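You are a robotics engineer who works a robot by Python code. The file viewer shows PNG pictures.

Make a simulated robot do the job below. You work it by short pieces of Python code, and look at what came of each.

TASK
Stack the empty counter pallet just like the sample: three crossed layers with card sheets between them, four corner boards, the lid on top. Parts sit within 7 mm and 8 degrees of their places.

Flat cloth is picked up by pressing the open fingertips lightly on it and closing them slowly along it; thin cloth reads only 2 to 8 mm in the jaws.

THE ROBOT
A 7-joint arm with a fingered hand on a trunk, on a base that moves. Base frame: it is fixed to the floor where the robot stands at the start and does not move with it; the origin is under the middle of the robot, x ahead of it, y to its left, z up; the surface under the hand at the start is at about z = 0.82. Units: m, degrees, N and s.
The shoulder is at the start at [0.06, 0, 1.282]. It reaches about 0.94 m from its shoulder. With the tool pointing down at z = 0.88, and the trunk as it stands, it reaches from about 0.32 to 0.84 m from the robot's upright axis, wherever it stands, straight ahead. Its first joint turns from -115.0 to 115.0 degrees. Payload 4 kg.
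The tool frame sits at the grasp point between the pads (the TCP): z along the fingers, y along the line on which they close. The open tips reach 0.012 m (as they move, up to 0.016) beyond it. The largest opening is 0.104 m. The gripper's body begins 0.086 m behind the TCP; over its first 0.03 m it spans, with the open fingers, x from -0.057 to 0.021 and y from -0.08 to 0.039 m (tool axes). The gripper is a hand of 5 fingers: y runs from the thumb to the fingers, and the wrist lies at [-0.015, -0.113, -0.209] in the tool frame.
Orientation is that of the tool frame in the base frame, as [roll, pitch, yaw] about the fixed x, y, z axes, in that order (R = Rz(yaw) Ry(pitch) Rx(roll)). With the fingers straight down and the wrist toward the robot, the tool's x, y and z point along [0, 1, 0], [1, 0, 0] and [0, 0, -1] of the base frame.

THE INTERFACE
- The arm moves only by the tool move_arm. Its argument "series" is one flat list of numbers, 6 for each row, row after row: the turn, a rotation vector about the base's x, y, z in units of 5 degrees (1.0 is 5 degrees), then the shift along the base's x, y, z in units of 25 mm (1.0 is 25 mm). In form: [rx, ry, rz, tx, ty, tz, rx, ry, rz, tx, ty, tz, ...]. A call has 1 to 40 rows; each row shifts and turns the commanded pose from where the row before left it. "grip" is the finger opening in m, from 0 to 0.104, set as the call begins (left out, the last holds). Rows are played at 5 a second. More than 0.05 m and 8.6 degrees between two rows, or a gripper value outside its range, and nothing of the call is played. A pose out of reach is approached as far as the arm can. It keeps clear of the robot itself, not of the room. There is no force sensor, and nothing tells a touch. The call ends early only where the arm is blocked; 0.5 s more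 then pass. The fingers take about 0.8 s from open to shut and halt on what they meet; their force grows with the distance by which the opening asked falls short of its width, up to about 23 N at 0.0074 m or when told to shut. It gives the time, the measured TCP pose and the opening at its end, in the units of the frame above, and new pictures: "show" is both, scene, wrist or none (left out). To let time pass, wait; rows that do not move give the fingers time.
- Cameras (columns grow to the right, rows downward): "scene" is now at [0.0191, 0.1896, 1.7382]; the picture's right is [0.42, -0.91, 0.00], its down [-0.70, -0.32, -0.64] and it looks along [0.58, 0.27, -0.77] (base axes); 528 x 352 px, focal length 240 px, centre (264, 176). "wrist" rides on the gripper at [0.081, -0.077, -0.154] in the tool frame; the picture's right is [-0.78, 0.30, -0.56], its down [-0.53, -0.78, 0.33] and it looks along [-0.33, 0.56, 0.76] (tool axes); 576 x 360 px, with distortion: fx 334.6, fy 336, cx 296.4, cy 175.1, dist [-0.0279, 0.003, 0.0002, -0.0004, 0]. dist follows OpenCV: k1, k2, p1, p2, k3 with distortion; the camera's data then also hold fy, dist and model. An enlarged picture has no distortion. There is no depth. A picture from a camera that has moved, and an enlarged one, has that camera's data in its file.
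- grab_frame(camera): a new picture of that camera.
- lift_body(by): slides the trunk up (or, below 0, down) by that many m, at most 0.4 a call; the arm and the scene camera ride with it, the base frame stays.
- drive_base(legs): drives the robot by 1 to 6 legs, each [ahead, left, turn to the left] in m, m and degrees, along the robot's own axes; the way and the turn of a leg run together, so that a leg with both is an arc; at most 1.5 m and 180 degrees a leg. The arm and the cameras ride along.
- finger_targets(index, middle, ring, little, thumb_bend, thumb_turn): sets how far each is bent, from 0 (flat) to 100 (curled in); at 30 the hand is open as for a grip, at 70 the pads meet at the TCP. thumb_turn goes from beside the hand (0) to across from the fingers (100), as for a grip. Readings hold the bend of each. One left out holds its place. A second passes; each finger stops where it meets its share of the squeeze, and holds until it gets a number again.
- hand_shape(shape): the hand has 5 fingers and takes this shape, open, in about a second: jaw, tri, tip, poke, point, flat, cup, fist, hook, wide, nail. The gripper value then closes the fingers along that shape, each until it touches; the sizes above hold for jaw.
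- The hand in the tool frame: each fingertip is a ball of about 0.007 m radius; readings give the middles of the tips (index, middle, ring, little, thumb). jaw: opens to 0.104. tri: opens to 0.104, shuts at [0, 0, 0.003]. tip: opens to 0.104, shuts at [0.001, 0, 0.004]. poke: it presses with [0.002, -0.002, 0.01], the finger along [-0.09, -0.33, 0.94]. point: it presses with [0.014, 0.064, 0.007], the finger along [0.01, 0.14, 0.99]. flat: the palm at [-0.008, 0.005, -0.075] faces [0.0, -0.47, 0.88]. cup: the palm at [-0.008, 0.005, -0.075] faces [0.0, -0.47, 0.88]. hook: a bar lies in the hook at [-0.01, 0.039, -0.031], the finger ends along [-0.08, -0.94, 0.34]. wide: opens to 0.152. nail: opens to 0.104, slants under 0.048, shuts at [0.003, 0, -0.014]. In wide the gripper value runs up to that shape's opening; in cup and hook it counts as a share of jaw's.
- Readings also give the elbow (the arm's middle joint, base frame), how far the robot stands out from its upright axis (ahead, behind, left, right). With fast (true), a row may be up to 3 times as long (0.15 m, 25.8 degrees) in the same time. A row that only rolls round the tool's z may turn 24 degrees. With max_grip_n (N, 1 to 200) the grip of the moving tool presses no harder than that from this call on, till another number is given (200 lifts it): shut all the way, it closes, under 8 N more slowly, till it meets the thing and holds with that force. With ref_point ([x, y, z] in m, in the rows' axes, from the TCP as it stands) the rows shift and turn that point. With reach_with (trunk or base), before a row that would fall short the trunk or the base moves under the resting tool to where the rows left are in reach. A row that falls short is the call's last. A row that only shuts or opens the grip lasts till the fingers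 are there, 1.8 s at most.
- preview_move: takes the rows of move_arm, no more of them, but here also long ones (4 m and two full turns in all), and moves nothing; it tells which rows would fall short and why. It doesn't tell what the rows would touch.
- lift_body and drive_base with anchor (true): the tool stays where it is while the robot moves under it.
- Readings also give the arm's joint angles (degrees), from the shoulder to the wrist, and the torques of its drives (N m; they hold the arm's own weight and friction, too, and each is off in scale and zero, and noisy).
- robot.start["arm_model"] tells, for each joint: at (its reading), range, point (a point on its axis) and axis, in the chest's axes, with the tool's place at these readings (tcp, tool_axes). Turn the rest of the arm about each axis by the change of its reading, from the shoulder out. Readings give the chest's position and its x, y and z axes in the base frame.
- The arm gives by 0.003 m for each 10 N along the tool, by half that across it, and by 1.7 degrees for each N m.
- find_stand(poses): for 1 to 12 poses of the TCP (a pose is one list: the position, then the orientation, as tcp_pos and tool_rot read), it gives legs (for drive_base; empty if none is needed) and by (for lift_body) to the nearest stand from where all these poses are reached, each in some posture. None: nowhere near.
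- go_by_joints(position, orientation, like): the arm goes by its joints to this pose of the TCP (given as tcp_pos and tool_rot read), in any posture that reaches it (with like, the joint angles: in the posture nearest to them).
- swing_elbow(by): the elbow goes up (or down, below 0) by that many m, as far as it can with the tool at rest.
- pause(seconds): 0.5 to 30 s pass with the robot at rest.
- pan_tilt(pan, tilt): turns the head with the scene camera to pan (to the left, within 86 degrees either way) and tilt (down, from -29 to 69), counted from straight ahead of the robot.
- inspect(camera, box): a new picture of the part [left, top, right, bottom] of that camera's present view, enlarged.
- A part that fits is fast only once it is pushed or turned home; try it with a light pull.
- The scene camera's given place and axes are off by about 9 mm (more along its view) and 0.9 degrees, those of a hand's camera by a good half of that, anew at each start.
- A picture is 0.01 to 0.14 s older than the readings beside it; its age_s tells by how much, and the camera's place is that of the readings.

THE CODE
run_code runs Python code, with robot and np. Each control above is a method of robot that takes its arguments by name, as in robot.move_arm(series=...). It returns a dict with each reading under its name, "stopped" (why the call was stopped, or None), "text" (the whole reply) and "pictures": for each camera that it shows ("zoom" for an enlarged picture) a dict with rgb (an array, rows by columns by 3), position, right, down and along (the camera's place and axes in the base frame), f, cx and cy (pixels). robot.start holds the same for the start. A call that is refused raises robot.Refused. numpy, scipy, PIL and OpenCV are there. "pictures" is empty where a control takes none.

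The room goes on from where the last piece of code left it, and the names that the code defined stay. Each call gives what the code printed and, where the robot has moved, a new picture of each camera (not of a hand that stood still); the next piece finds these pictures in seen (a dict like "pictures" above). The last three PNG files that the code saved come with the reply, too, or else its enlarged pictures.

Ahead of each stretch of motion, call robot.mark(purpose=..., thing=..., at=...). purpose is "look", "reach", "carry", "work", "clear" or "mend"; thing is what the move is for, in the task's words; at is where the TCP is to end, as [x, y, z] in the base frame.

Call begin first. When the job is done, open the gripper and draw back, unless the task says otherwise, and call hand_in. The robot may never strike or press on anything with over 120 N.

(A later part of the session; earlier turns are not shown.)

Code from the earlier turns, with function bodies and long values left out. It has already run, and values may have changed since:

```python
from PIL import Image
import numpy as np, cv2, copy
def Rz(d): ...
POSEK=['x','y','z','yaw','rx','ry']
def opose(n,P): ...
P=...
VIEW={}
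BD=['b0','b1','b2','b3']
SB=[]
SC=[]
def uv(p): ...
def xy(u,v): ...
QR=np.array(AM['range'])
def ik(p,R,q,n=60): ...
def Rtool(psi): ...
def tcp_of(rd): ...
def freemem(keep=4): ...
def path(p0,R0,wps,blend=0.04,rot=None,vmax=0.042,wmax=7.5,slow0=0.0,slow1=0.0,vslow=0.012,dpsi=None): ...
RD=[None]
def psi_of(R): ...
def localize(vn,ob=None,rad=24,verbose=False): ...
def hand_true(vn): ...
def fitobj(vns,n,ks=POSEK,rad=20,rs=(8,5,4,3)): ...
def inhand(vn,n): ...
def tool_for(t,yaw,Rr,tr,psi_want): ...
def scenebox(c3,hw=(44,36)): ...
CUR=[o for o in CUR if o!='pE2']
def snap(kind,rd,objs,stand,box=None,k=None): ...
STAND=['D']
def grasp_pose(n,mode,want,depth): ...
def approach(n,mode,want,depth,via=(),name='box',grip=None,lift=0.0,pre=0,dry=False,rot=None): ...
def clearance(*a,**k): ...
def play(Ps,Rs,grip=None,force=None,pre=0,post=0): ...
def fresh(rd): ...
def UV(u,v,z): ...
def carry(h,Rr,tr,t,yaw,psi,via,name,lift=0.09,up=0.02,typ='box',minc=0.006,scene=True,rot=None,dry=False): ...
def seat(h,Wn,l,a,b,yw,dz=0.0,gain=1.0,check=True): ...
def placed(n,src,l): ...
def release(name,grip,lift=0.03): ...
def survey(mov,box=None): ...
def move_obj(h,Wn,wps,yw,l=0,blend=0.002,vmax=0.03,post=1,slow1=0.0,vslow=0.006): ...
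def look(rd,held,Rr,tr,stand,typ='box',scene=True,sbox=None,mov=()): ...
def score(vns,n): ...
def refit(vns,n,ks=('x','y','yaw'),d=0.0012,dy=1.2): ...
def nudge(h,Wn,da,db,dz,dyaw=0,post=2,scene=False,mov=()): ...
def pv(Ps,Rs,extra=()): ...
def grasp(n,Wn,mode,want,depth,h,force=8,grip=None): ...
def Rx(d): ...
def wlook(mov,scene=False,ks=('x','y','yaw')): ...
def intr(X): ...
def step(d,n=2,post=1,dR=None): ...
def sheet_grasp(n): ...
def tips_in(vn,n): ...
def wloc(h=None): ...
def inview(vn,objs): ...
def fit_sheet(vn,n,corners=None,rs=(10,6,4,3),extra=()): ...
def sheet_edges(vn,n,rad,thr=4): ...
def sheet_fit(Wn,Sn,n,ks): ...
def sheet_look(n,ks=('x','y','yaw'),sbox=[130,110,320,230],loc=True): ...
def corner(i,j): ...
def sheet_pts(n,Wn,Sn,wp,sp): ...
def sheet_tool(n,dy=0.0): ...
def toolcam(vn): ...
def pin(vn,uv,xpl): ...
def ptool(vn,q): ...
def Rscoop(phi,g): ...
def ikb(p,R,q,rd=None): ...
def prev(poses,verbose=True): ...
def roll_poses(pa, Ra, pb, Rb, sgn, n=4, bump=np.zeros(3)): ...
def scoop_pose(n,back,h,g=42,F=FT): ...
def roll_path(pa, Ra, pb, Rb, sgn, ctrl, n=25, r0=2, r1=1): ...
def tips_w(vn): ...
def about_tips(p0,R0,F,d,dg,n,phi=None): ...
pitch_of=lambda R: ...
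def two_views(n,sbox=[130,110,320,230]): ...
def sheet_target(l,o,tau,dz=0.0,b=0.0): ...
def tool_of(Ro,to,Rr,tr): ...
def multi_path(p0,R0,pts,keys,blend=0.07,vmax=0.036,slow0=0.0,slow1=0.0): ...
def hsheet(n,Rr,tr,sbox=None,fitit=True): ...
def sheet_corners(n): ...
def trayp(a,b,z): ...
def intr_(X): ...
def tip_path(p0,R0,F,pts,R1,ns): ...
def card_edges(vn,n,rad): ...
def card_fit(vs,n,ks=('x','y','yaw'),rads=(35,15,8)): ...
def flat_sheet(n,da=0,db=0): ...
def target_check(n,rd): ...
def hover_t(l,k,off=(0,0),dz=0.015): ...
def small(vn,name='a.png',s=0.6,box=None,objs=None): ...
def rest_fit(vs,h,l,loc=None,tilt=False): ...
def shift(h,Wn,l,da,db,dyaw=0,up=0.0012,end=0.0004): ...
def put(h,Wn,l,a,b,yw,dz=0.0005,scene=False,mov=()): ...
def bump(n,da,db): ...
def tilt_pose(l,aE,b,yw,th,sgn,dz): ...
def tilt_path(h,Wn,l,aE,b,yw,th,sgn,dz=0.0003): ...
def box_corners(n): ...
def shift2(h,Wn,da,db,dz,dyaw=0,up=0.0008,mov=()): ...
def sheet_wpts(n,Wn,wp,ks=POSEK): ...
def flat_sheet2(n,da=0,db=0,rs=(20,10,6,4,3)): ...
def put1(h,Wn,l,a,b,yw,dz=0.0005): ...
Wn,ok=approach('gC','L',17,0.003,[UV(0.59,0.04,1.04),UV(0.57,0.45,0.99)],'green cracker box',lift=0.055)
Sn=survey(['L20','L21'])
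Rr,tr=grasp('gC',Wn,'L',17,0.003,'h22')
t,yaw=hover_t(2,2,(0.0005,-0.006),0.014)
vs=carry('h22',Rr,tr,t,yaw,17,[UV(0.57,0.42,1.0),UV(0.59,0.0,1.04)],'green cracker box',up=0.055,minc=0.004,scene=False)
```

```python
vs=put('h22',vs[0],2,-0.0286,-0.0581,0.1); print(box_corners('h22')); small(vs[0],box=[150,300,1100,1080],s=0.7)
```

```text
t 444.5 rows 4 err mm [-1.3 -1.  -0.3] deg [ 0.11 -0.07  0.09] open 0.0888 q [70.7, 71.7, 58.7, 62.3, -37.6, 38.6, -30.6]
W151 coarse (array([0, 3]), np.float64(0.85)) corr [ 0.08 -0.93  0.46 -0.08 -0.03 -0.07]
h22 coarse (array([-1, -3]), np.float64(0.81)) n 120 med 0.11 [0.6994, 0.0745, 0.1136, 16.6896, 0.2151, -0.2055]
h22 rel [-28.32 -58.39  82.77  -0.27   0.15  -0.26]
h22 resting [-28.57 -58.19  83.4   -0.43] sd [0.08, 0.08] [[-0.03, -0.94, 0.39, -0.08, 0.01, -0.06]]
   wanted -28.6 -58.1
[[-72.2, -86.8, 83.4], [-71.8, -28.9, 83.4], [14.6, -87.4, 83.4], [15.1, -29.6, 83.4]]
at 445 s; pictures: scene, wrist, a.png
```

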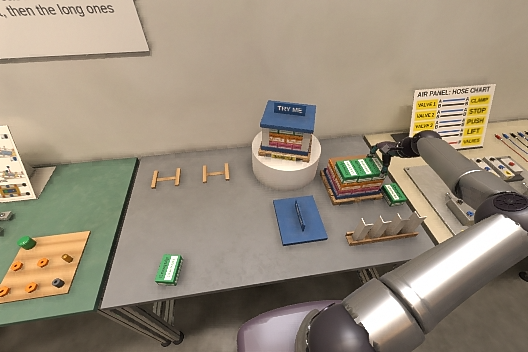

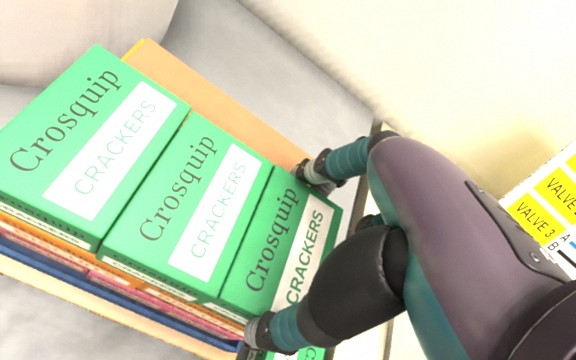

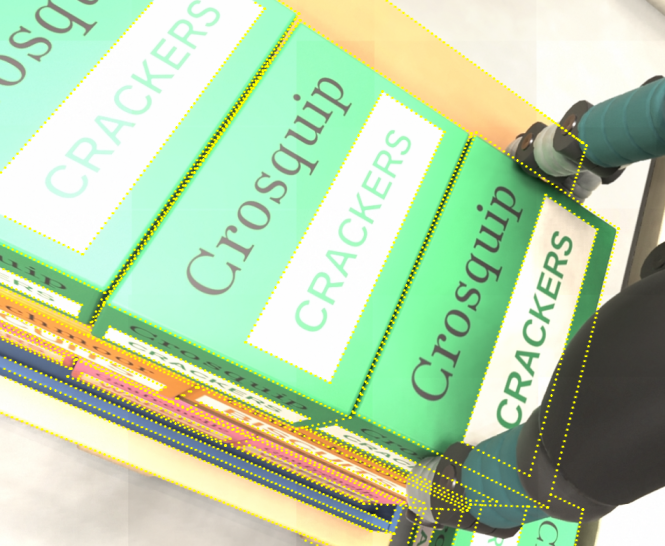

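```python
release('green cracker box',0.104); placed('L22','h22',2); bump('L22',-0.0007,0)
Wn,ok=approach('gD','L',5,0.003,[UV(0.59,0.0,1.04),UV(0.53,0.40,0.99)],'green cracker box',lift=0.055)
Sn=survey(['L20','L21','L22']); small(Sn,box=[400,80,900,500],s=0.8)
```

```text
released 446.2 0.1012 [[0.0096, 0.0591, 0.0035], [-0.0092, 0.0589, 0.0039], [0.0004, -0.0589, 0.0023]]
approach gD 27 [('gD', (0.029, 23)), ('L22', (0.031, 0)), ('L21', (0.034, 0)), ('L20', (0.051, 2))]
 at grasp [('lid', (0.339, 0)), ('ped', (0.423, 0)), ('Stray', (0.451, 0)), ('Sb0', (0.469, 0))]
t 453.1 rows 26 err mm [-2.2  0.2 -1. ] deg [-0.26 -0.43  0.2 ] open 0.1012 q [-102.9, 66.0, -54.3, 100.2, 24.6, 26.3, 64.1]
W152 coarse (array([-3,  4]), np.float64(0.92)) corr [ 0.4  -0.45  0.01  0.08 -0.01 -0.04]
 target check (array([-1,  0]), np.float64(0.92)) 318 0.14
S153 coarse (array([ 0, -1]), np.float64(0.78)) corr [-0.3   0.16  0.17 -0.01  0.02 -0.02]
L20 coarse None n 139 med 0.12 [0.665, 0.1872, 0.1142, 17.2327, 0.0, 0.0]
   L20 rel [-28.39  59.46  83.4    0.27] was [-28.37  59.54  83.4    0.36]
L21 coarse None n 92 med 0.11 [0.6808, 0.1304, 0.1142, 17.0946, 0.0, 0.0]
   L21 rel [-29.86   0.54  83.4    0.13] was [-29.75   0.57  83.4    0.19]
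L22 coarse None n 94 med 0.06 [0.6972, 0.0738, 0.1142, 16.7814, 0.0, 0.0]
   L22 rel [-30.67 -58.43  83.4   -0.18] was [-29.27 -58.19  83.4   -0.43]
at 453 s; pictures: scene, wrist, a.png
```

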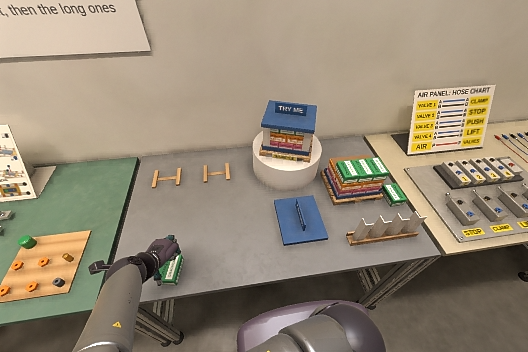

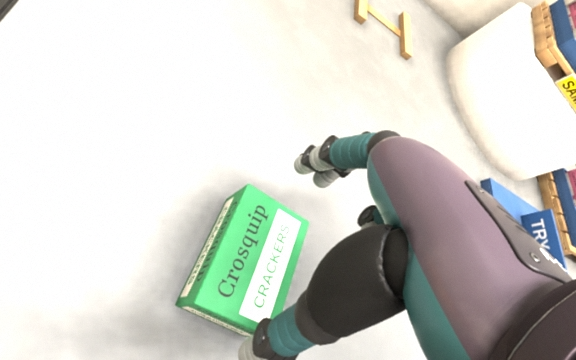

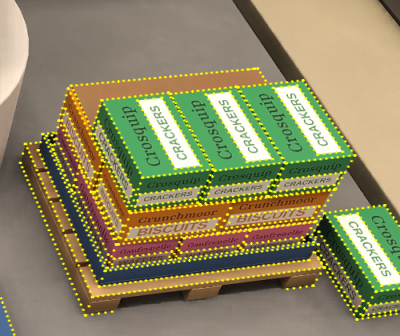

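```python
Rr,tr=grasp('gD',Wn,'L',5,0.003,'h23')
t,yaw=hover_t(2,4,(0.006,-0.0007),0.014)
via=[UV(0.53,0.38,1.0),UV(0.59,-0.02,1.045)]
Ps,Rs=carry('h23',Rr,tr,t,yaw,-73,via,'green cracker box',up=0.055,minc=0.004,scene=False,dry=True); pv(Ps,Rs); Image.new('RGB',(8,8)).save('a.png')
```

```text
t 454.6 rows 5 err mm [0.3 0.9 1. ] deg [0.09 0.11 0.1 ] open 0.1012 q [-100.5, 70.2, -50.8, 98.5, 26.4, 22.9, 65.2]
 open tips [[0.0096, 0.0591, 0.0035], [-0.0092, 0.0589, 0.0039], [0.0004, -0.0589, 0.0023]]
closed t 456.3 open 0.0832 tips [[0.0088, 0.0459, 0.0034], [-0.0094, 0.0467, 0.0041], [-0.0002, -0.0506, 0.0028]]
h23 coarse (array([0, 5]), np.float64(0.81)) n 235 med 0.25 [0.2427, 0.7622, -0.0017, 5.6081, 0.2716, 0.0097]
 in hand [-2.4 -1.5 38.4] [[0.003, 1.0, -0.003], [1.0, -0.003, -0.001], [-0.001, -0.003, -1.0]]
carry 29 [('L21', (0.007, 25)), ('L22', (0.008, 27)), ('s1', (0.014, 27)), ('L11', (0.016, 27))]
every row is in reach
at 456 s; pictures: scene, wrist, a.png
```

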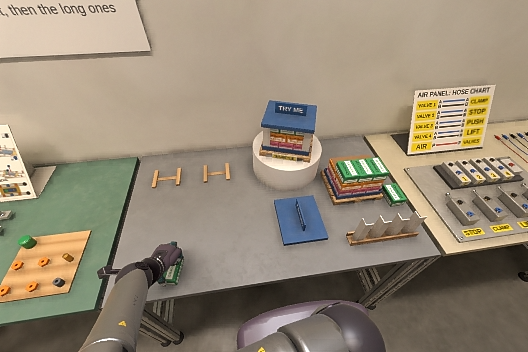

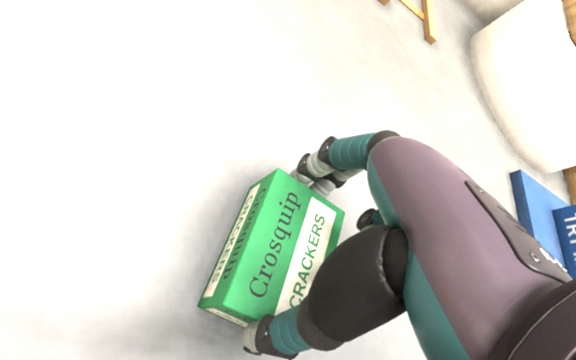

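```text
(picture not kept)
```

```python
PAL=[o for o in CUR if o[0]=='L' or o in('s1','s2b','tray')]
cl=clearance(Ps[1:],Rs[1:],RD[0],skip=PAL,held=('box',Rr,tr)); print(cl); assert cl[0][1][0]>0.02
vs=carry('h23',Rr,tr,t,yaw,-73,via,'green cracker box',up=0.055,minc=0.004,scene=False); small(vs[0],s=0.5)
```

```text
[('Slid', (0.08, 27)), ('b0', (0.088, 18)), ('Sb1', (0.09, 27)), ('S22', (0.094, 27))]
carry 29 [('L21', (0.007, 25)), ('L22', (0.008, 27)), ('s1', (0.014, 27)), ('L11', (0.016, 27))]
t 463.3 rows 28 err mm [ 0.3 -2.2 -2.5] deg [ 0.16 -0.05 -0.42] open 0.0808 q [10.2, 79.2, -58.7, 33.1, 25.3, 62.6, 62.3]
 elbow [0.3999, 0.3376, 1.2386]
W155 coarse (array([ 1, -2]), np.float64(0.66)) corr [ 0.12  0.49 -0.67  0.01 -0.08 -0.01]
h23 coarse (array([-2,  0]), np.float64(0.81)) n 235 med 0.31 [0.7714, 0.1102, 0.1282, -73.6904, 0.7755, -0.4911]
h23 rel [ 50.98 -45.26  97.34  -0.65   0.6   -0.7 ]
at 463 s; pictures: scene, wrist, a.png
```

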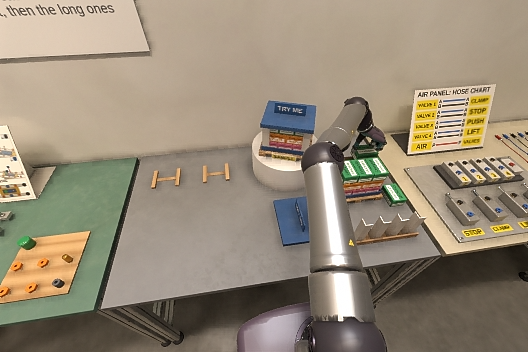

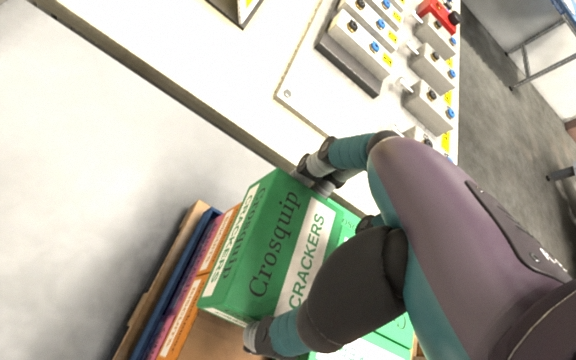

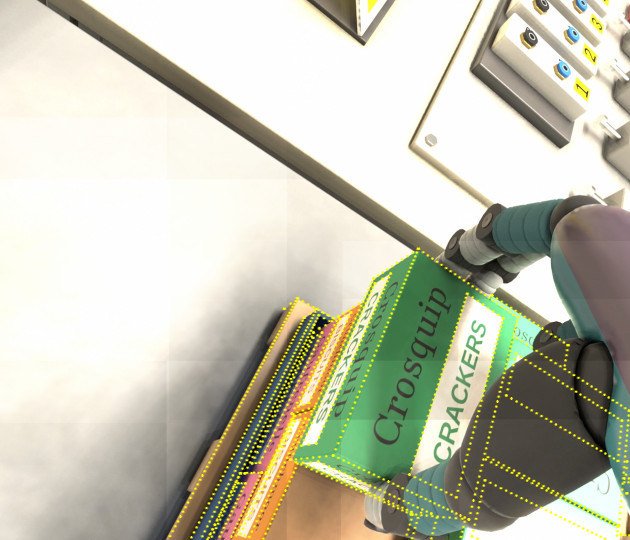

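```python
vs=put('h23',vs[0],2,0.0435,-0.0444,90,scene=True); print(box_corners('h23')); small(vs[0],box=[250,400,1260,1080],s=0.8); small(vs[1],'b.png',box=[300,20,800,450],s=1.2)
```

```text
t 464.4 rows 5 err mm [-0.4 -0.5 -1.4] deg [ 0.11  0.05 -0.07] open 0.0807 q [8.8, 79.4, -58.5, 36.6, 25.0, 59.9, 61.5]
W156 coarse (array([-2,  1]), np.float64(0.68)) corr [ 0.57 -0.18 -0.14 -0.01 -0.05 -0.03]
h23 coarse (array([-1, -1]), np.float64(0.81)) n 233 med 0.27 [0.764, 0.1091, 0.1145, -73.1344, 0.098, -0.564]
S157 coarse (array([ 0, -1]), np.float64(0.82)) corr [-0.19  0.1   0.25 -0.01  0.01 -0.  ]
h23 coarse None n 272 med 0.31 [0.7641, 0.1093, 0.1149, -73.2197, 0.2901, -0.3573]
h23 rel [ 43.66 -43.97  84.03  -0.18   0.17  -0.43]
h23 resting [ 43.41 -44.22  83.4   -0.15] sd [0.09, 0.15] [[0.06, -0.2, 0.06, -0.01, 0.04, -0.07], [0.22, 0.1, 0.68, -0.04, -0.0, -0.05]]
   wanted 43.5 -44.4
[[14.4, -87.6, 83.4], [14.6, -0.7, 83.4], [72.2, -87.7, 83.4], [72.5, -0.9, 83.4]]
at 464 s; pictures: scene, wrist, a.png, b.png
```

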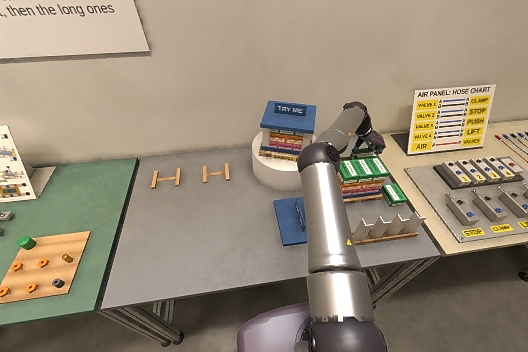

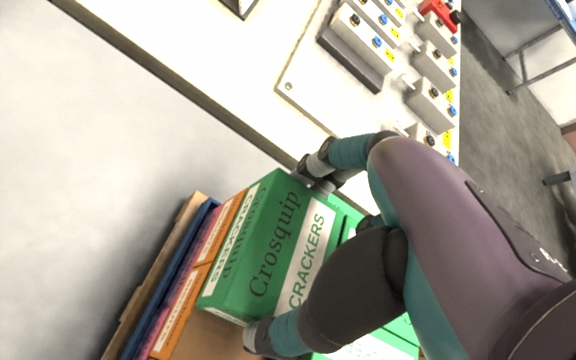

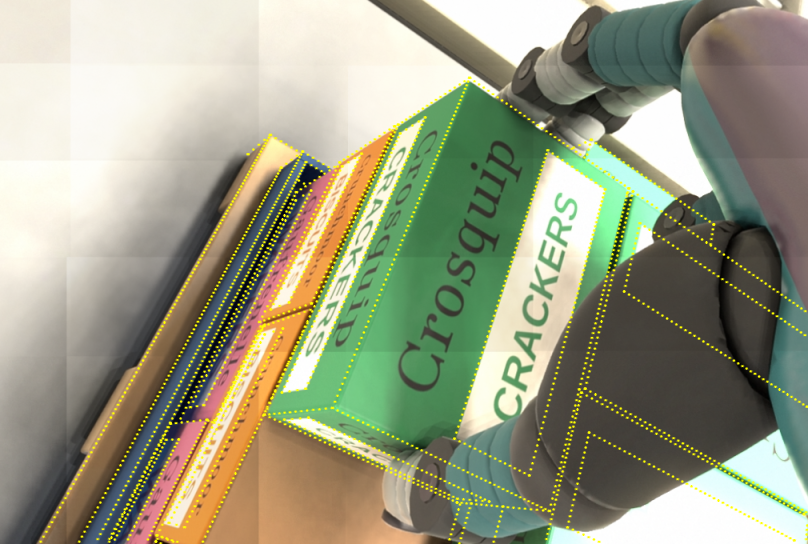

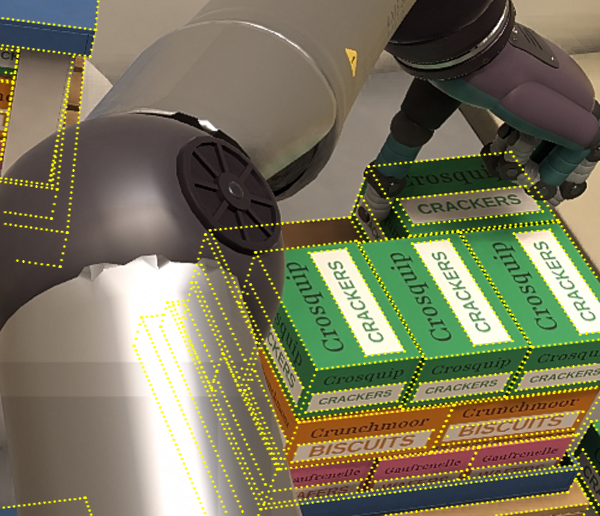

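```python
def sols(p,R,st,n=40):
    Q=Rz(17); c0=np.r_[xy(st[0]+0.003,st[1]),st[2]]; rs=np.random.RandomState(1); out=[]
    for k in range(n):
        q0=rs.uniform(QR[:,0],QR[:,1]); q0[0]=rs.uniform(-60,60); q0[1]=rs.uniform(30,90); q0[2]=rs.uniform(-60,60); q0[3]=rs.uniform(30,120)
        q,e=ik(Q.T@(p-c0),Q.T@R,q0,80)
        if e<5e-4 and abs(q[2])<75: out.append((min((q-QR[:,0]).min(),(QR[:,1]-q).min()),q))
    out.sort(key=lambda o:-o[0]); return out
poses={'gE':(UV(0.634,-0.233,0.86),107.6),'L24':(UV(0.763,-0.031,0.985),17),'rack0':(UV(0.47,0.007,0.946),107),'rack3':(UV(0.47,-0.185,0.946),107),'rack3r':(UV(0.457,-0.198,0.946),197),'FL':(UV(0.657,0.015,0.985),107),'BL':(UV(0.794,0.003,0.985),17),'BR':(UV(0.781,-0.165,0.985),-73),'FR':(UV(0.644,-0.153,0.985),197),'FRr':(UV(0.657,-0.165,0.985),-73),'lid':(UV(0.583,0.184,0.86),107),'lid2':(UV(0.719,-0.075,1.0),17)}
for st in [(0.085,0.06,1.172),(0.085,0.06,1.30)]:
    print(st)
    for k,(p,ps) in poses.items():
        o=sols(p,Rtool(ps),st,14); print('  ',k,len(o),[ (int(m),np.round(q).astype(int).tolist()) for m,q in ([x for x in o if x[1][5]>0][:1]+[x for x in o if x[1][5]<0][:1])])
Image.new('RGB',(8,8)).save('a.png')
```

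```text
(0.085, 0.06, 1.172)
   gE 11 [(28, [38, 78, -4, 42, 31, 87, -139]), (24, [32, 79, -19, 42, -134, -90, 37])]
   L24 8 [(66, [32, 49, 31, 85, -44, 17, 20]), (0, [27, 47, 23, 85, 152, -15, -172])]
   rack0 11 [(34, [78, 65, 69, 115, -30, 51, -87]), (37, [5, 38, -25, 115, -127, -65, 23])]
   rack3 10 [(23, [88, 73, 70, 91, -34, 77, -105]), (29, [21, 53, -37, 91, -131, -85, 13])]
   rack3r 13 [(35, [-9, 66, -61, 92, 28, 80, 122]), (22, [53, 52, 33, 92, 141, -85, -4])]
   FL 10 [(51, [47, 62, 54, 77, -10, 64, -96]), (36, [3, 51, -22, 77, -127, -78, 47])]
   BL 8 [(69, [-11, 52, -29, 79, 63, 26, -52]), (0, [19, 49, 18, 79, 158, -17, -172])]
   BR 11 [(49, [-14, 79, -71, 52, 35, 64, 66]), (38, [25, 66, 35, 52, 108, -77, -75])]
   FR 9 [(10, [6, 68, -31, 47, 12, 104, 152]), (8, [26, 66, 21, 47, 154, -106, -10])]
   FRr 11 [(65, [-28, 71, -73, 87, 40, 48, 52]), (49, [35, 49, 33, 87, 109, -66, -61])]
   lid 12 [(54, [46, 91, 74, 97, -63, 48, -54]), (51, [-10, 55, -11, 97, -113, -51, 39])]
   lid2 8 [(59, [-1, 42, -26, 93, 71, 27, -73]), (59, [-11, 47, -42, 93, -98, -35, 103])]
(0.085, 0.06, 1.3)
   gE 11 [(20, [50, 107, 73, 23, -49, 88, -125]), (20, [32, 100, -33, 23, -118, -90, 37])]
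   L24 8 [(69, [10, 60, -2, 83, 88, 8, -96]), (46, [18, 61, 9, 83, -118, -2, 102])]
   rack0 11 [(39, [73, 81, 56, 110, -45, 42, -88]), (42, [15, 57, -12, 110, -119, -52, 11])]
   rack3 12 [(26, [85, 87, 61, 86, -44, 69, -109]), (36, [23, 70, -34, 86, -121, -78, 6])]
   rack3r 12 [(41, [-1, 75, -45, 87, 29, 67, 130]), (35, [55, 71, 36, 87, 128, -79, 5])]
   FL 12 [(57, [48, 81, 57, 74, -27, 57, -94]), (43, [3, 66, -23, 74, -119, -71, 38])]
   BL 8 [(74, [11, 63, 6, 77, 11, 4, -21]), (64, [-1, 64, -14, 77, -100, -13, 104])]
   BR 11 [(46, [-13, 92, -71, 49, 43, 57, 71]), (43, [25, 80, 37, 49, 98, -71, -68])]
   FR 10 [(18, [7, 81, -30, 43, 16, 95, 154]), (16, [1, 85, -50, 43, -146, -98, -33])]
   FRr 12 [(67, [-26, 85, -66, 84, 49, 40, 55]), (51, [35, 66, 34, 84, 94, -64, -48])]
   lid 12 [(64, [34, 90, 49, 87, -37, 28, -80]), (58, [-7, 74, -7, 87, -105, -46, 28])]
   lid2 11 [(59, [16, 55, -3, 91, 99, 13, -112]), (61, [31, 57, 18, 91, -6, -1, -20])]
at 464 s; pictures: a.png
```

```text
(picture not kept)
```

```python
release('green cracker box',0.104); placed('L23','h23',2); bump('L23',0,0.0007)
p0,R0=tcp_of(RD[0]); pe=UV(0.63,-0.17,1.04); Re=Rtool(0)
Ps,Rs=path(p0,R0,[p0+[0,0,0.065],(pe,Re)],blend=0.04,rot=(1,2),slow0=0.012); cl=clearance(Ps[3:],Rs[3:],RD[0]); print(len(Ps),cl); assert cl[0][1][0]>0.01
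tg,Rt=grasp_pose('gE','W',107,-0.001); robot.mark(purpose='reach',thing='green cracker box',at=[float(x) for x in tg])
rd=play(Ps,Rs)
x0,y0,h0=rd['robot x, y, heading']; d=Rz(-h0)[:2,:2]@(xy(0.085,0.06)-[x0,y0]); print(d)
rd=robot.drive_base(legs=[[float(d[0]),float(d[1]),0.0]],anchor=True); RD[0]=rd
print(rd['stopped'],rd['t'],uv(np.array(rd['robot x, y, heading'][:2])),rd['robot x, y, heading'][2],uv(np.array(rd['tcp_pos'][:2])),rd['tcp_pos'][2],rd['joint angles'])
```

```text
released 465.9 0.0981 [[0.0093, 0.0585, 0.0031], [-0.0095, 0.0594, 0.0039], [-0.0008, -0.0596, 0.0003]]
16 [('L23', (0.03, 0)), ('L22', (0.036, 0)), ('L21', (0.039, 0)), ('L20', (0.041, 0))]
t 469.4 rows 15 err mm [-0.1 -1.1  1.8] deg [-0.1 -0.   0.2] open 0.0981 q [47.8, 45.9, -1.1, 72.3, 35.5, 34.1, -56.4]
[-0.0019 -0.2063]
None 474.2 [0.0829 0.0667] 17.1 [ 0.629  -0.1686] 1.0412 [27.4, 28.2, -2.9, 102.8, 35.4, 15.4, -44.0]
at 474 s; pictures: scene, wrist
```

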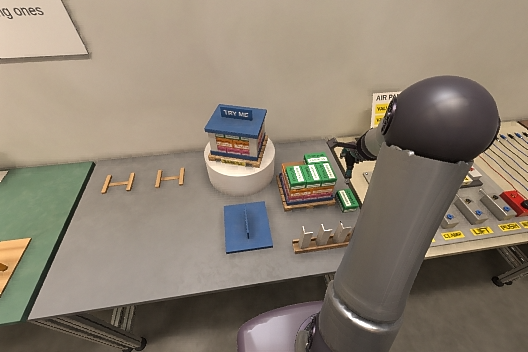

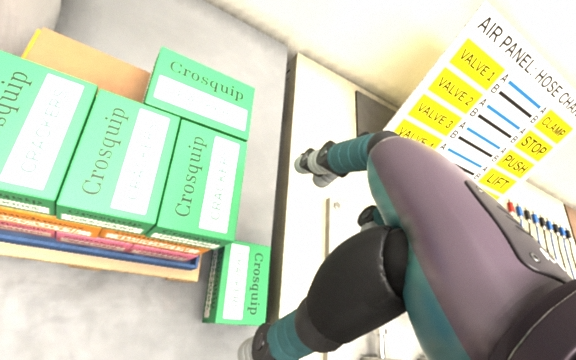

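```python
Wn=wloc(); refit(Wn,'L23'); refit(Wn,'gE'); p0,R0=hand_true(Wn); tg,Rt=grasp_pose('gE','W',107,-0.001)
Ps,Rs=path(p0,R0,[(tg+UV(-0.01,-0.03,0.15),Rt),tg+UV(0,-0.012,0.085),(tg+UV(0,-0.004,0.04),Rt)],blend=0.03,rot=(0,1)) if False else path(p0,R0,[tg+UV(-0.01,-0.03,0.15),tg+UV(0,-0.012,0.085),(tg+UV(0,-0.004,0.04),Rt)],blend=0.03,rot=(0,1))
rdo=dict(RD[0]); rdo['fingertips']=[[0.009,0.0445,0.004],[-0.009,0.0445,0.004],[-0.025,-0.007,-0.055],[-0.037,-0.009,-0.062],[0,-0.045,0.003]]
print(len(Ps),[round(psi_of(R)) for R in Rs],clearance(Ps,Rs,rdo),clearance([tg],[Rt],rdo,skip=['gE'])); pv(Ps,Rs); small(Wn,s=0.5)
```

```text
W158 coarse (array([-3,  0]), np.float64(0.9)) corr [ 0.42 -0.85  0.5  -0.14  0.02 -0.06]
   L23 rel [ 43.87 -43.95  83.4    0.12   0.     0.  ] n 184 med 0.27
   gE rel [ -85.44 -153.56  -30.83    0.64    0.      0.  ] n 264 med 0.19
21 [0, 4, 11, 19, 26, 33, 40, 47, 54, 62, 69, 76, 83, 90, 98, 105, 108, 108, 108, 108, 108] [('L22', (0.012, 20)), ('L14', (0.013, 20)), ('s1', (0.013, 20)), ('L02', (0.019, 20))] [('tray', (0.003, 0)), ('L14', (0.008, 0)), ('L02', (0.009, 0)), ('s2b', (0.01, 0))]
every row is in reach
at 474 s; pictures: scene, wrist, a.png
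```

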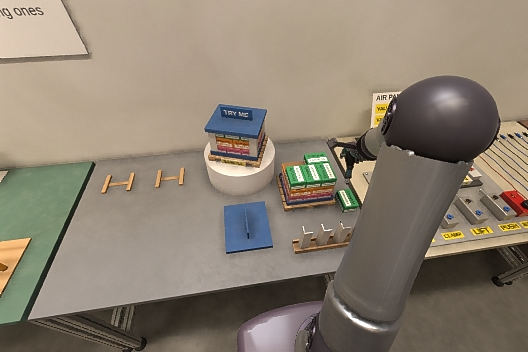

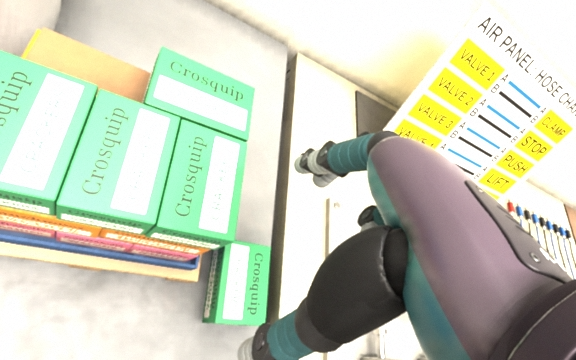

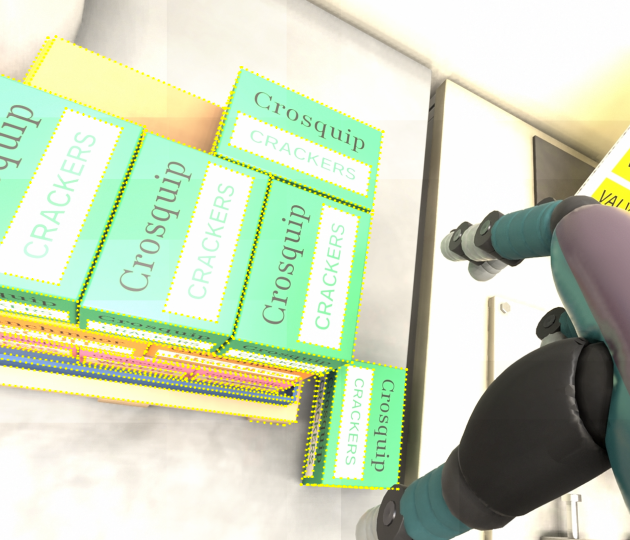

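```python
rd=play(Ps,Rs,grip=0.070); Wn,ok=target_check('gE',rd); print(ok,rd['fingertips'],rd['elbow']); small(Wn,s=0.5)
```

```text
t 478.6 rows 20 err mm [-0.4 -1.4 -1.3] deg [ 0.23  0.28 -0.1 ] open 0.0725 q [47.1, 76.1, 22.7, 42.1, 6.8, 86.9, -128.8]
W159 coarse (array([1, 2]), np.float64(0.73)) corr [-0.46 -0.61 -0.98  0.    0.05 -0.04]
 target check (array([-1,  0]), np.float64(0.91)) 297 0.23
True [[0.0097, 0.0415, 0.0042], [-0.0092, 0.0419, 0.004], [-0.0249, -0.0068, -0.0552], [-0.0356, -0.0084, -0.0625], [0.0005, -0.043, 0.0034]] [0.4149, -0.0688, 1.2559]
at 479 s; pictures: scene, wrist, a.png
```

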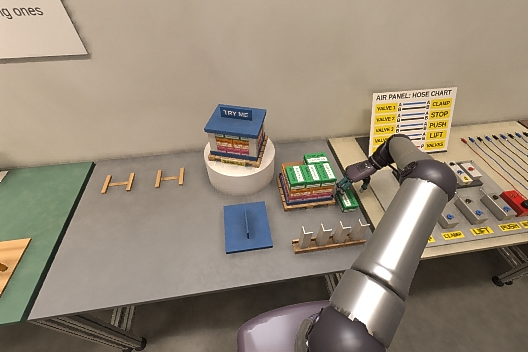

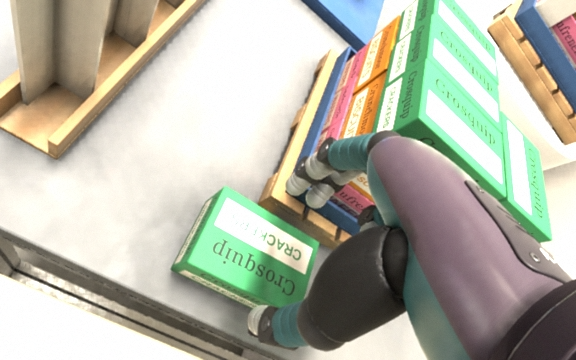

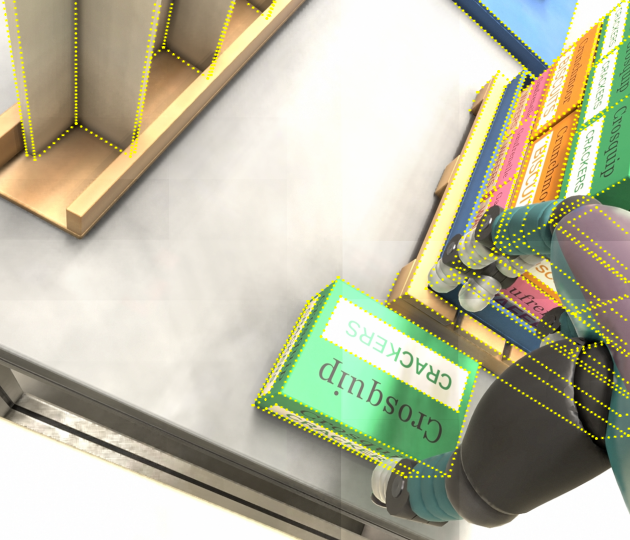

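```python
Rr,tr=grasp('gE',Wn,'W',107,-0.001,'h24')
t,yaw=hover_t(2,3,(0.007,0.006),0.022); p0,R0=tcp_of(RD[0]); pt,Rt=tool_for(t,yaw,Rr,tr,17)
Ps,Rs=path(p0,R0,[p0+UV(0,-0.008,0.04),p0+UV(0,-0.012,0.185),pt+[0,0,0.048],(pt,Rt)],blend=[0.02,0.04,0.02],rot=(2,3),slow0=0.005)
cl=clearance(Ps[1:],Rs[1:],RD[0],held=('box',Rr,tr)); print(len(Ps),cl,clearance(Ps[1:],Rs[1:],RD[0],skip=PAL+['L23'],held=('box',Rr,tr))); assert cl[0][1][0]>0.004
robot.mark(purpose='carry',thing='green cracker box',at=[float(x) for x in pt-[0,0,0.011]])
rd=play(Ps,Rs); vs=look(rd,'h24',Rr,tr,STAND[0],scene=False); print(tips_in(vs[0],'h24')[[0,1,4]]); small(vs[0],s=0.6)
```

```text
t 480.2 rows 5 err mm [ 1.3 -1.   2.5] deg [ 0.38  0.12 -0.2 ] open 0.0713 q [46.5, 80.1, 22.5, 40.5, 6.5, 84.7, -129.9]
 open tips [[0.0097, 0.0415, 0.0042], [-0.0089, 0.0407, 0.0038], [0.0005, -0.043, 0.0034]]
closed t 482.1 open 0.0511 tips [[0.0082, 0.0296, 0.0038], [-0.0093, 0.03, 0.0046], [0.0003, -0.0378, 0.003]]
h24 coarse (array([-8, 14]), np.float64(0.83)) n 248 med 0.23 [0.6735, -0.0363, -0.0012, -162.8822, -0.3692, 0.0587]
 in hand [ 0.4 -3.8 42.6] [[1.0, 0.007, 0.0], [0.007, -1.0, 0.011], [0.0, -0.011, -1.0]]
22 [('L20', (0.007, 20)), ('L23', (0.007, 20)), ('L21', (0.008, 19)), ('L14', (0.014, 0))] [('ped', (0.03, 20)), ('Stray', (0.076, 20)), ('Slid', (0.077, 20)), ('Sb1', (0.089, 20))]
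t 487.5 rows 21 err mm [ 0.2 -3.1  1.6] deg [-0.37  0.13  0.06] open 0.0511 q [11.5, 44.8, -0.2, 82.7, 25.0, 17.0, -33.6]
W161 coarse (array([-3,  6]), np.float64(0.82)) corr [ 0.97 -0.89 -0.31  0.01 -0.06  0.02]
h24 coarse (array([0, 0]), np.float64(0.84)) n 254 med 0.19 [0.7438, 0.1996, 0.1375, 107.1696, -0.1078, 0.2069]
h24 rel [ 50.65  48.37 106.69   0.21  -0.04   0.23]
[[  7.9 -33.   39.3]
 [ -9.6 -33.5  38.6]
 [ -0.2  34.4  39.4]]
at 487 s; pictures: scene, wrist, a.png
```

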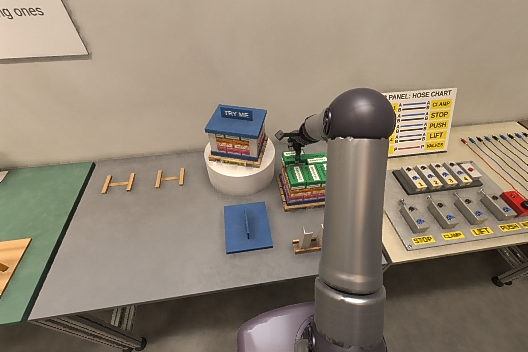

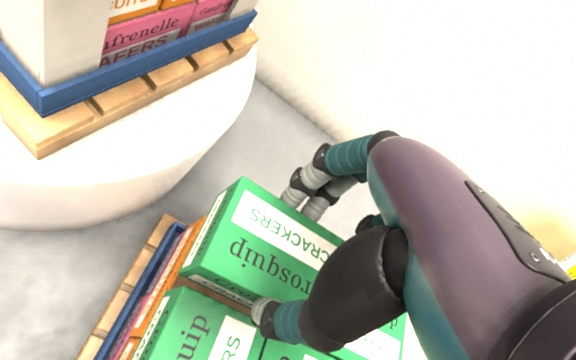

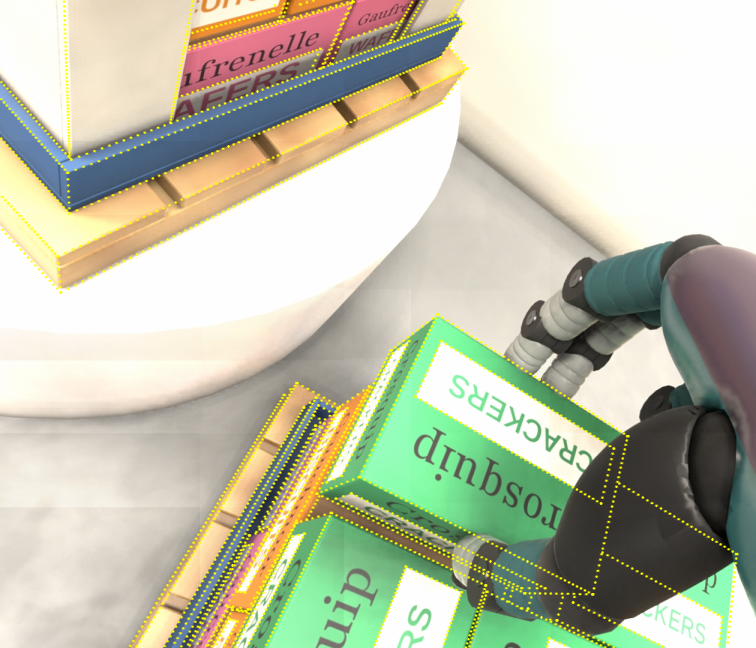

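```python
Wn=vs[0]; Rr,tr=inhand(Wn,'h24')
Ps,Rs=move_obj('h24',Wn,[(0.047,0.0455,0.013),(0.0447,0.0438,0.0105),(0.0447,0.0438,0.009)],90,2,blend=0.001,slow1=0.02,vslow=0.005)
rd=play(Ps,Rs,post=1); vs=look(rd,'h24',Rr,tr,STAND[0],scene=False); print(box_corners('h24'),intr_(tips_w(vs[0])[[0,1,4]]).round(1).tolist()); small(vs[0],box=[250,400,1260,1080],s=0.8)
```

```text
t 488.7 rows 5 err mm [-1.1  0.   1.1] deg [-0.16  0.19  0.25] open 0.051 q [13.4, 45.5, 1.8, 84.2, 25.3, 14.8, -35.4]
W162 coarse (array([-1,  2]), np.float64(0.8)) corr [ 0.46 -0.22  0.75  0.08 -0.08  0.01]
h24 coarse (array([-1, -1]), np.float64(0.88)) n 197 med 0.17 [0.7387, 0.1943, 0.1243, 106.804, -0.0868, 0.2425]
h24 rel [44.18 44.78 93.49 -0.16 -0.01  0.26]
[[15.1, 1.4, 93.6], [15.4, 88.3, 93.6], [73.0, 1.3, 93.4], [73.2, 88.1, 93.4]] [[77.1, 52.7, 132.7], [77.7, 35.2, 132.0], [9.5, 45.3, 132.6]]
at 489 s; pictures: scene, wrist, a.png
```

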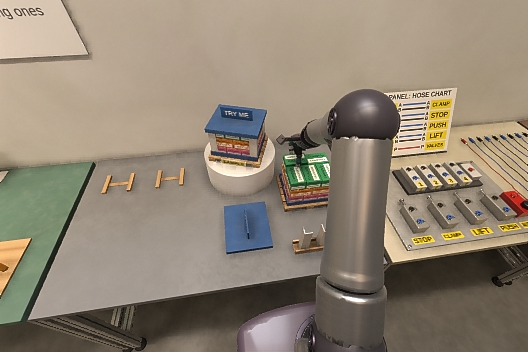

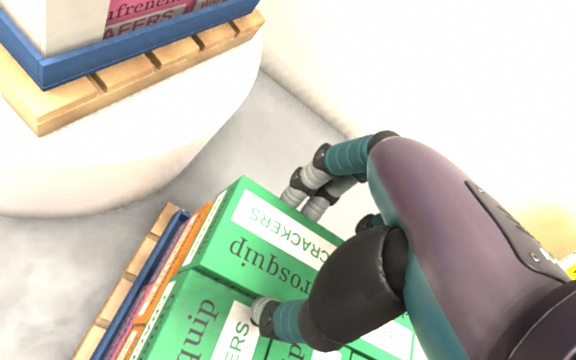

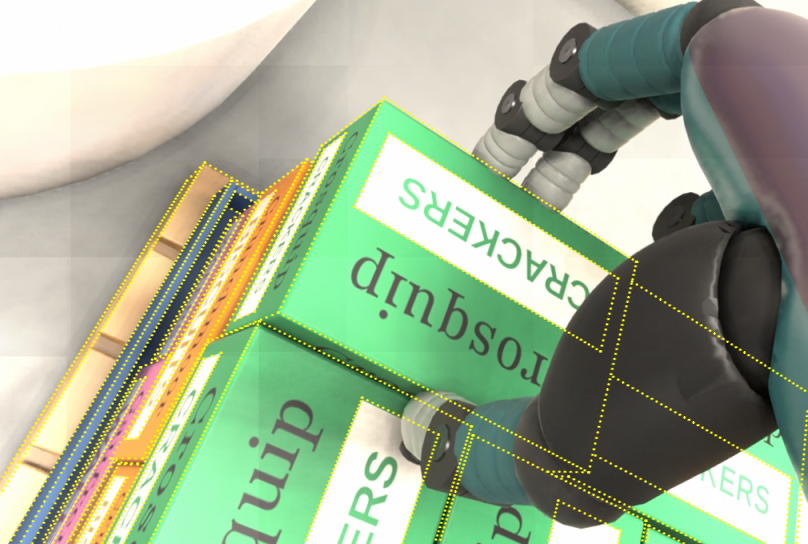

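```python
vs=shift2('h24',vs[0],0.0003,-0.001,-0.001,up=-0.0005)
release('green cracker box',0.07); placed('L24','h24',2)
vs=wlook(['L24','L20']); print(box_corners('L24')); small(vs[0],box=[250,400,1260,1080],s=0.9)
```

```text
t 489.5 rows 3 err mm [-0.6 -0.1  0.6] deg [-0.01  0.16 -0.14] open 0.0511 q [13.4, 45.6, 1.7, 84.0, 25.2, 15.1, -35.4]
W163 coarse (array([1, 4]), np.float64(0.82)) corr [ 0.4  -0.48 -0.4   0.04 -0.16 -0.03]
h24 coarse (array([-2,  0]), np.float64(0.88)) n 197 med 0.16 [0.7391, 0.194, 0.124, 106.2932, -0.0159, 0.5311]
h24 rel [44.49 44.39 93.15 -0.67  0.14  0.51]
[[15.1, 1.3, 93.3], [16.1, 88.1, 93.5], [72.9, 0.6, 92.8], [73.9, 87.5, 93.0]] [[77.6, 51.9, 132.2], [78.2, 34.4, 131.5], [10.3, 45.4, 132.7]]
released 491.0 0.0764 [[0.0084, 0.0414, 0.0045], [-0.0085, 0.0415, 0.0037], [0.0001, -0.0496, 0.0029]]
W164 coarse (array([4, 3]), np.float64(0.8)) corr [-0.31 -0.31 -0.    0.04 -0.15 -0.02]
   L24 rel [45.25 44.2  83.4   0.05  0.    0.  ] n 209 med 0.19
   L20 rel [-29.84  58.96  83.4    0.4    0.     0.  ] n 97 med 0.23
[[16.4, 0.8, 83.4], [16.3, 87.6, 83.4], [74.2, 0.8, 83.4], [74.1, 87.6, 83.4]]
at 491 s; pictures: scene, wrist, a.png
```

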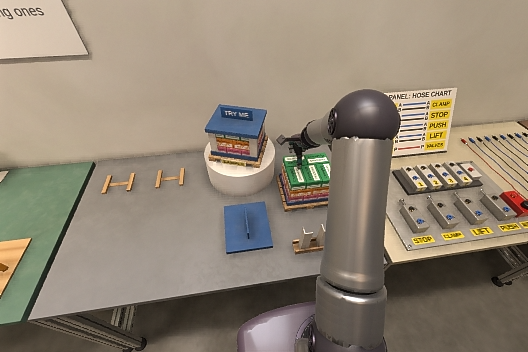

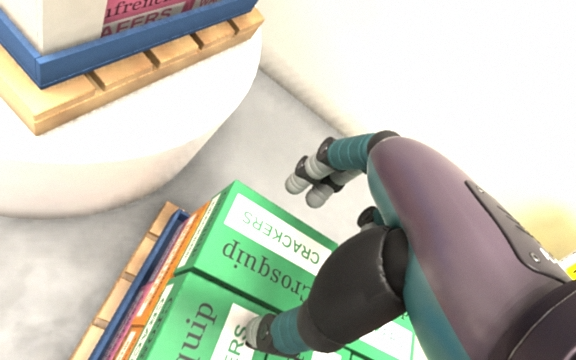

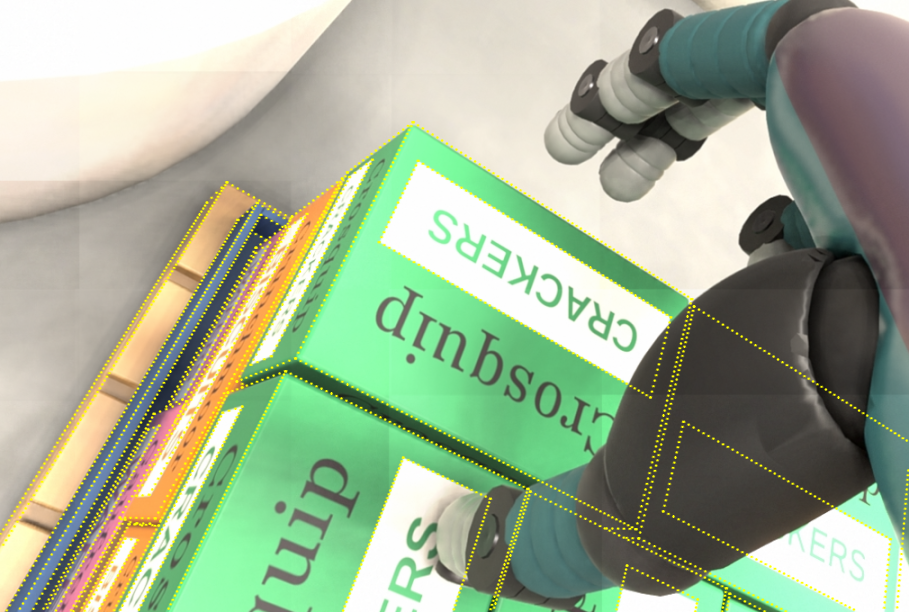

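```python
def board_grasp(n,leg,s=0.0135,dz=0.0,dy=-0.002):
    """tool pose that pinches leg 'y' (corner on the index side) or 'x', fingers outside"""
    Ro,to=opose(n,P); yaw=P[n+'.yaw']
    q,psi=((P['bt']/2,s,P['bh']+dz),yaw+180) if leg=='y' else ((s,P['bt']/2,P['bh']+dz),yaw+270)
    R=Rtool(psi); return Ro@np.array(q)+to-R@np.array([0,dy,0]),R
def board_look(n,sbox=None,ks=('x','y','yaw'),scene=True):
    rd=RD[0]; fx=[o for o in CUR if o not in SB+SC+[n]]
    Wn=snap('wrist',rd,CUR,STAND[0]); VIEW[Wn]['objs']=inview(Wn,CUR); localize(Wn,inview(Wn,fx)); vs=[Wn]
    if scene:
        Sn=snap('scene',rd,CUR,STAND[0],sbox or scenebox(np.r_[xy(0.58,-0.03),0.88],(66,56))); VIEW[Sn]['objs']=inview(Sn,CUR); localize(Sn,inview(Sn,fx)); vs.append(Sn)
    x0=[P[n+'.'+k] for k in POSEK]; fitobj(vs,n,ks,rad=0,rs=(10,6,4,3)); print('  moved',np.round((np.array([P[n+'.'+k] for k in POSEK])-x0)*[1e3,1e3,1e3,1,1,1],2)); freemem(); return vs
for n in BD: print(n,uv(np.array([P[n+'.x'],P[n+'.y']])),round(P[n+'.z'],4),round(P[n+'.yaw'],2),round(P[n+'.rx'],2),round(P[n+'.ry'],2))
p0,R0=hand_true(vs[0]); tg,Rt=board_grasp('b0','y'); print(psi_of(Rt),uv(tg[:2]),tg[2])
Ps,Rs=path(p0,R0,[p0+[0,0,0.04],tg+[0,0,0.075],(tg+[0,0,0.022],Rt)],blend=0.035,rot=(1,2),slow0=0.012); cl=clearance(Ps[2:],Rs[2:],RD[0]); print(len(Ps),cl); assert cl[0][1][0]>0.005
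robot.mark(purpose='reach',thing='corner board',at=[float(x) for x in tg])
rd=play(Ps,Rs); vs=board_look('b0'); small(vs[0],s=0.8); small(vs[1],'b.png',s=1.0)
```

```text
b0 [0.4578 0.0112] 0.004 -72.85 0.0 0.0
b1 [ 0.4576 -0.0528] 0.004 -73.08 0.0 0.0
b2 [ 0.4573 -0.1169] 0.004 -73.06 0.0 0.0
b3 [ 0.457 -0.181] 0.004 -72.97 0.0 0.0
107.15188839262255 [0.4713 0.0117] 0.946398790517631
20 [('b1', (0.016, 17)), ('L20', (0.018, 0)), ('L21', (0.021, 0)), ('L24', (0.021, 0))]
t 495.4 rows 19 err mm [-0.7 -1.4 -1.1] deg [0.19 0.06 0.05] open 0.0702 q [61.1, 41.0, 43.4, 114.2, 9.6, 49.4, -119.3]
W165 coarse (array([0, 5]), np.float64(0.77)) corr [-0.33 -1.07  0.21  0.07 -0.01 -0.03]
S166 coarse (array([0, 0]), np.float64(0.76)) corr [-0.16  0.1   0.07 -0.02  0.02 -0.04]
b0 coarse None n 219 med 0.33 [0.4347, 0.1447, 0.004, -72.9918, 0.0, 0.0]
  moved [ 0.17  0.13  0.   -0.14  0.    0.  ]
at 495 s; pictures: scene, wrist, a.png, b.png
```

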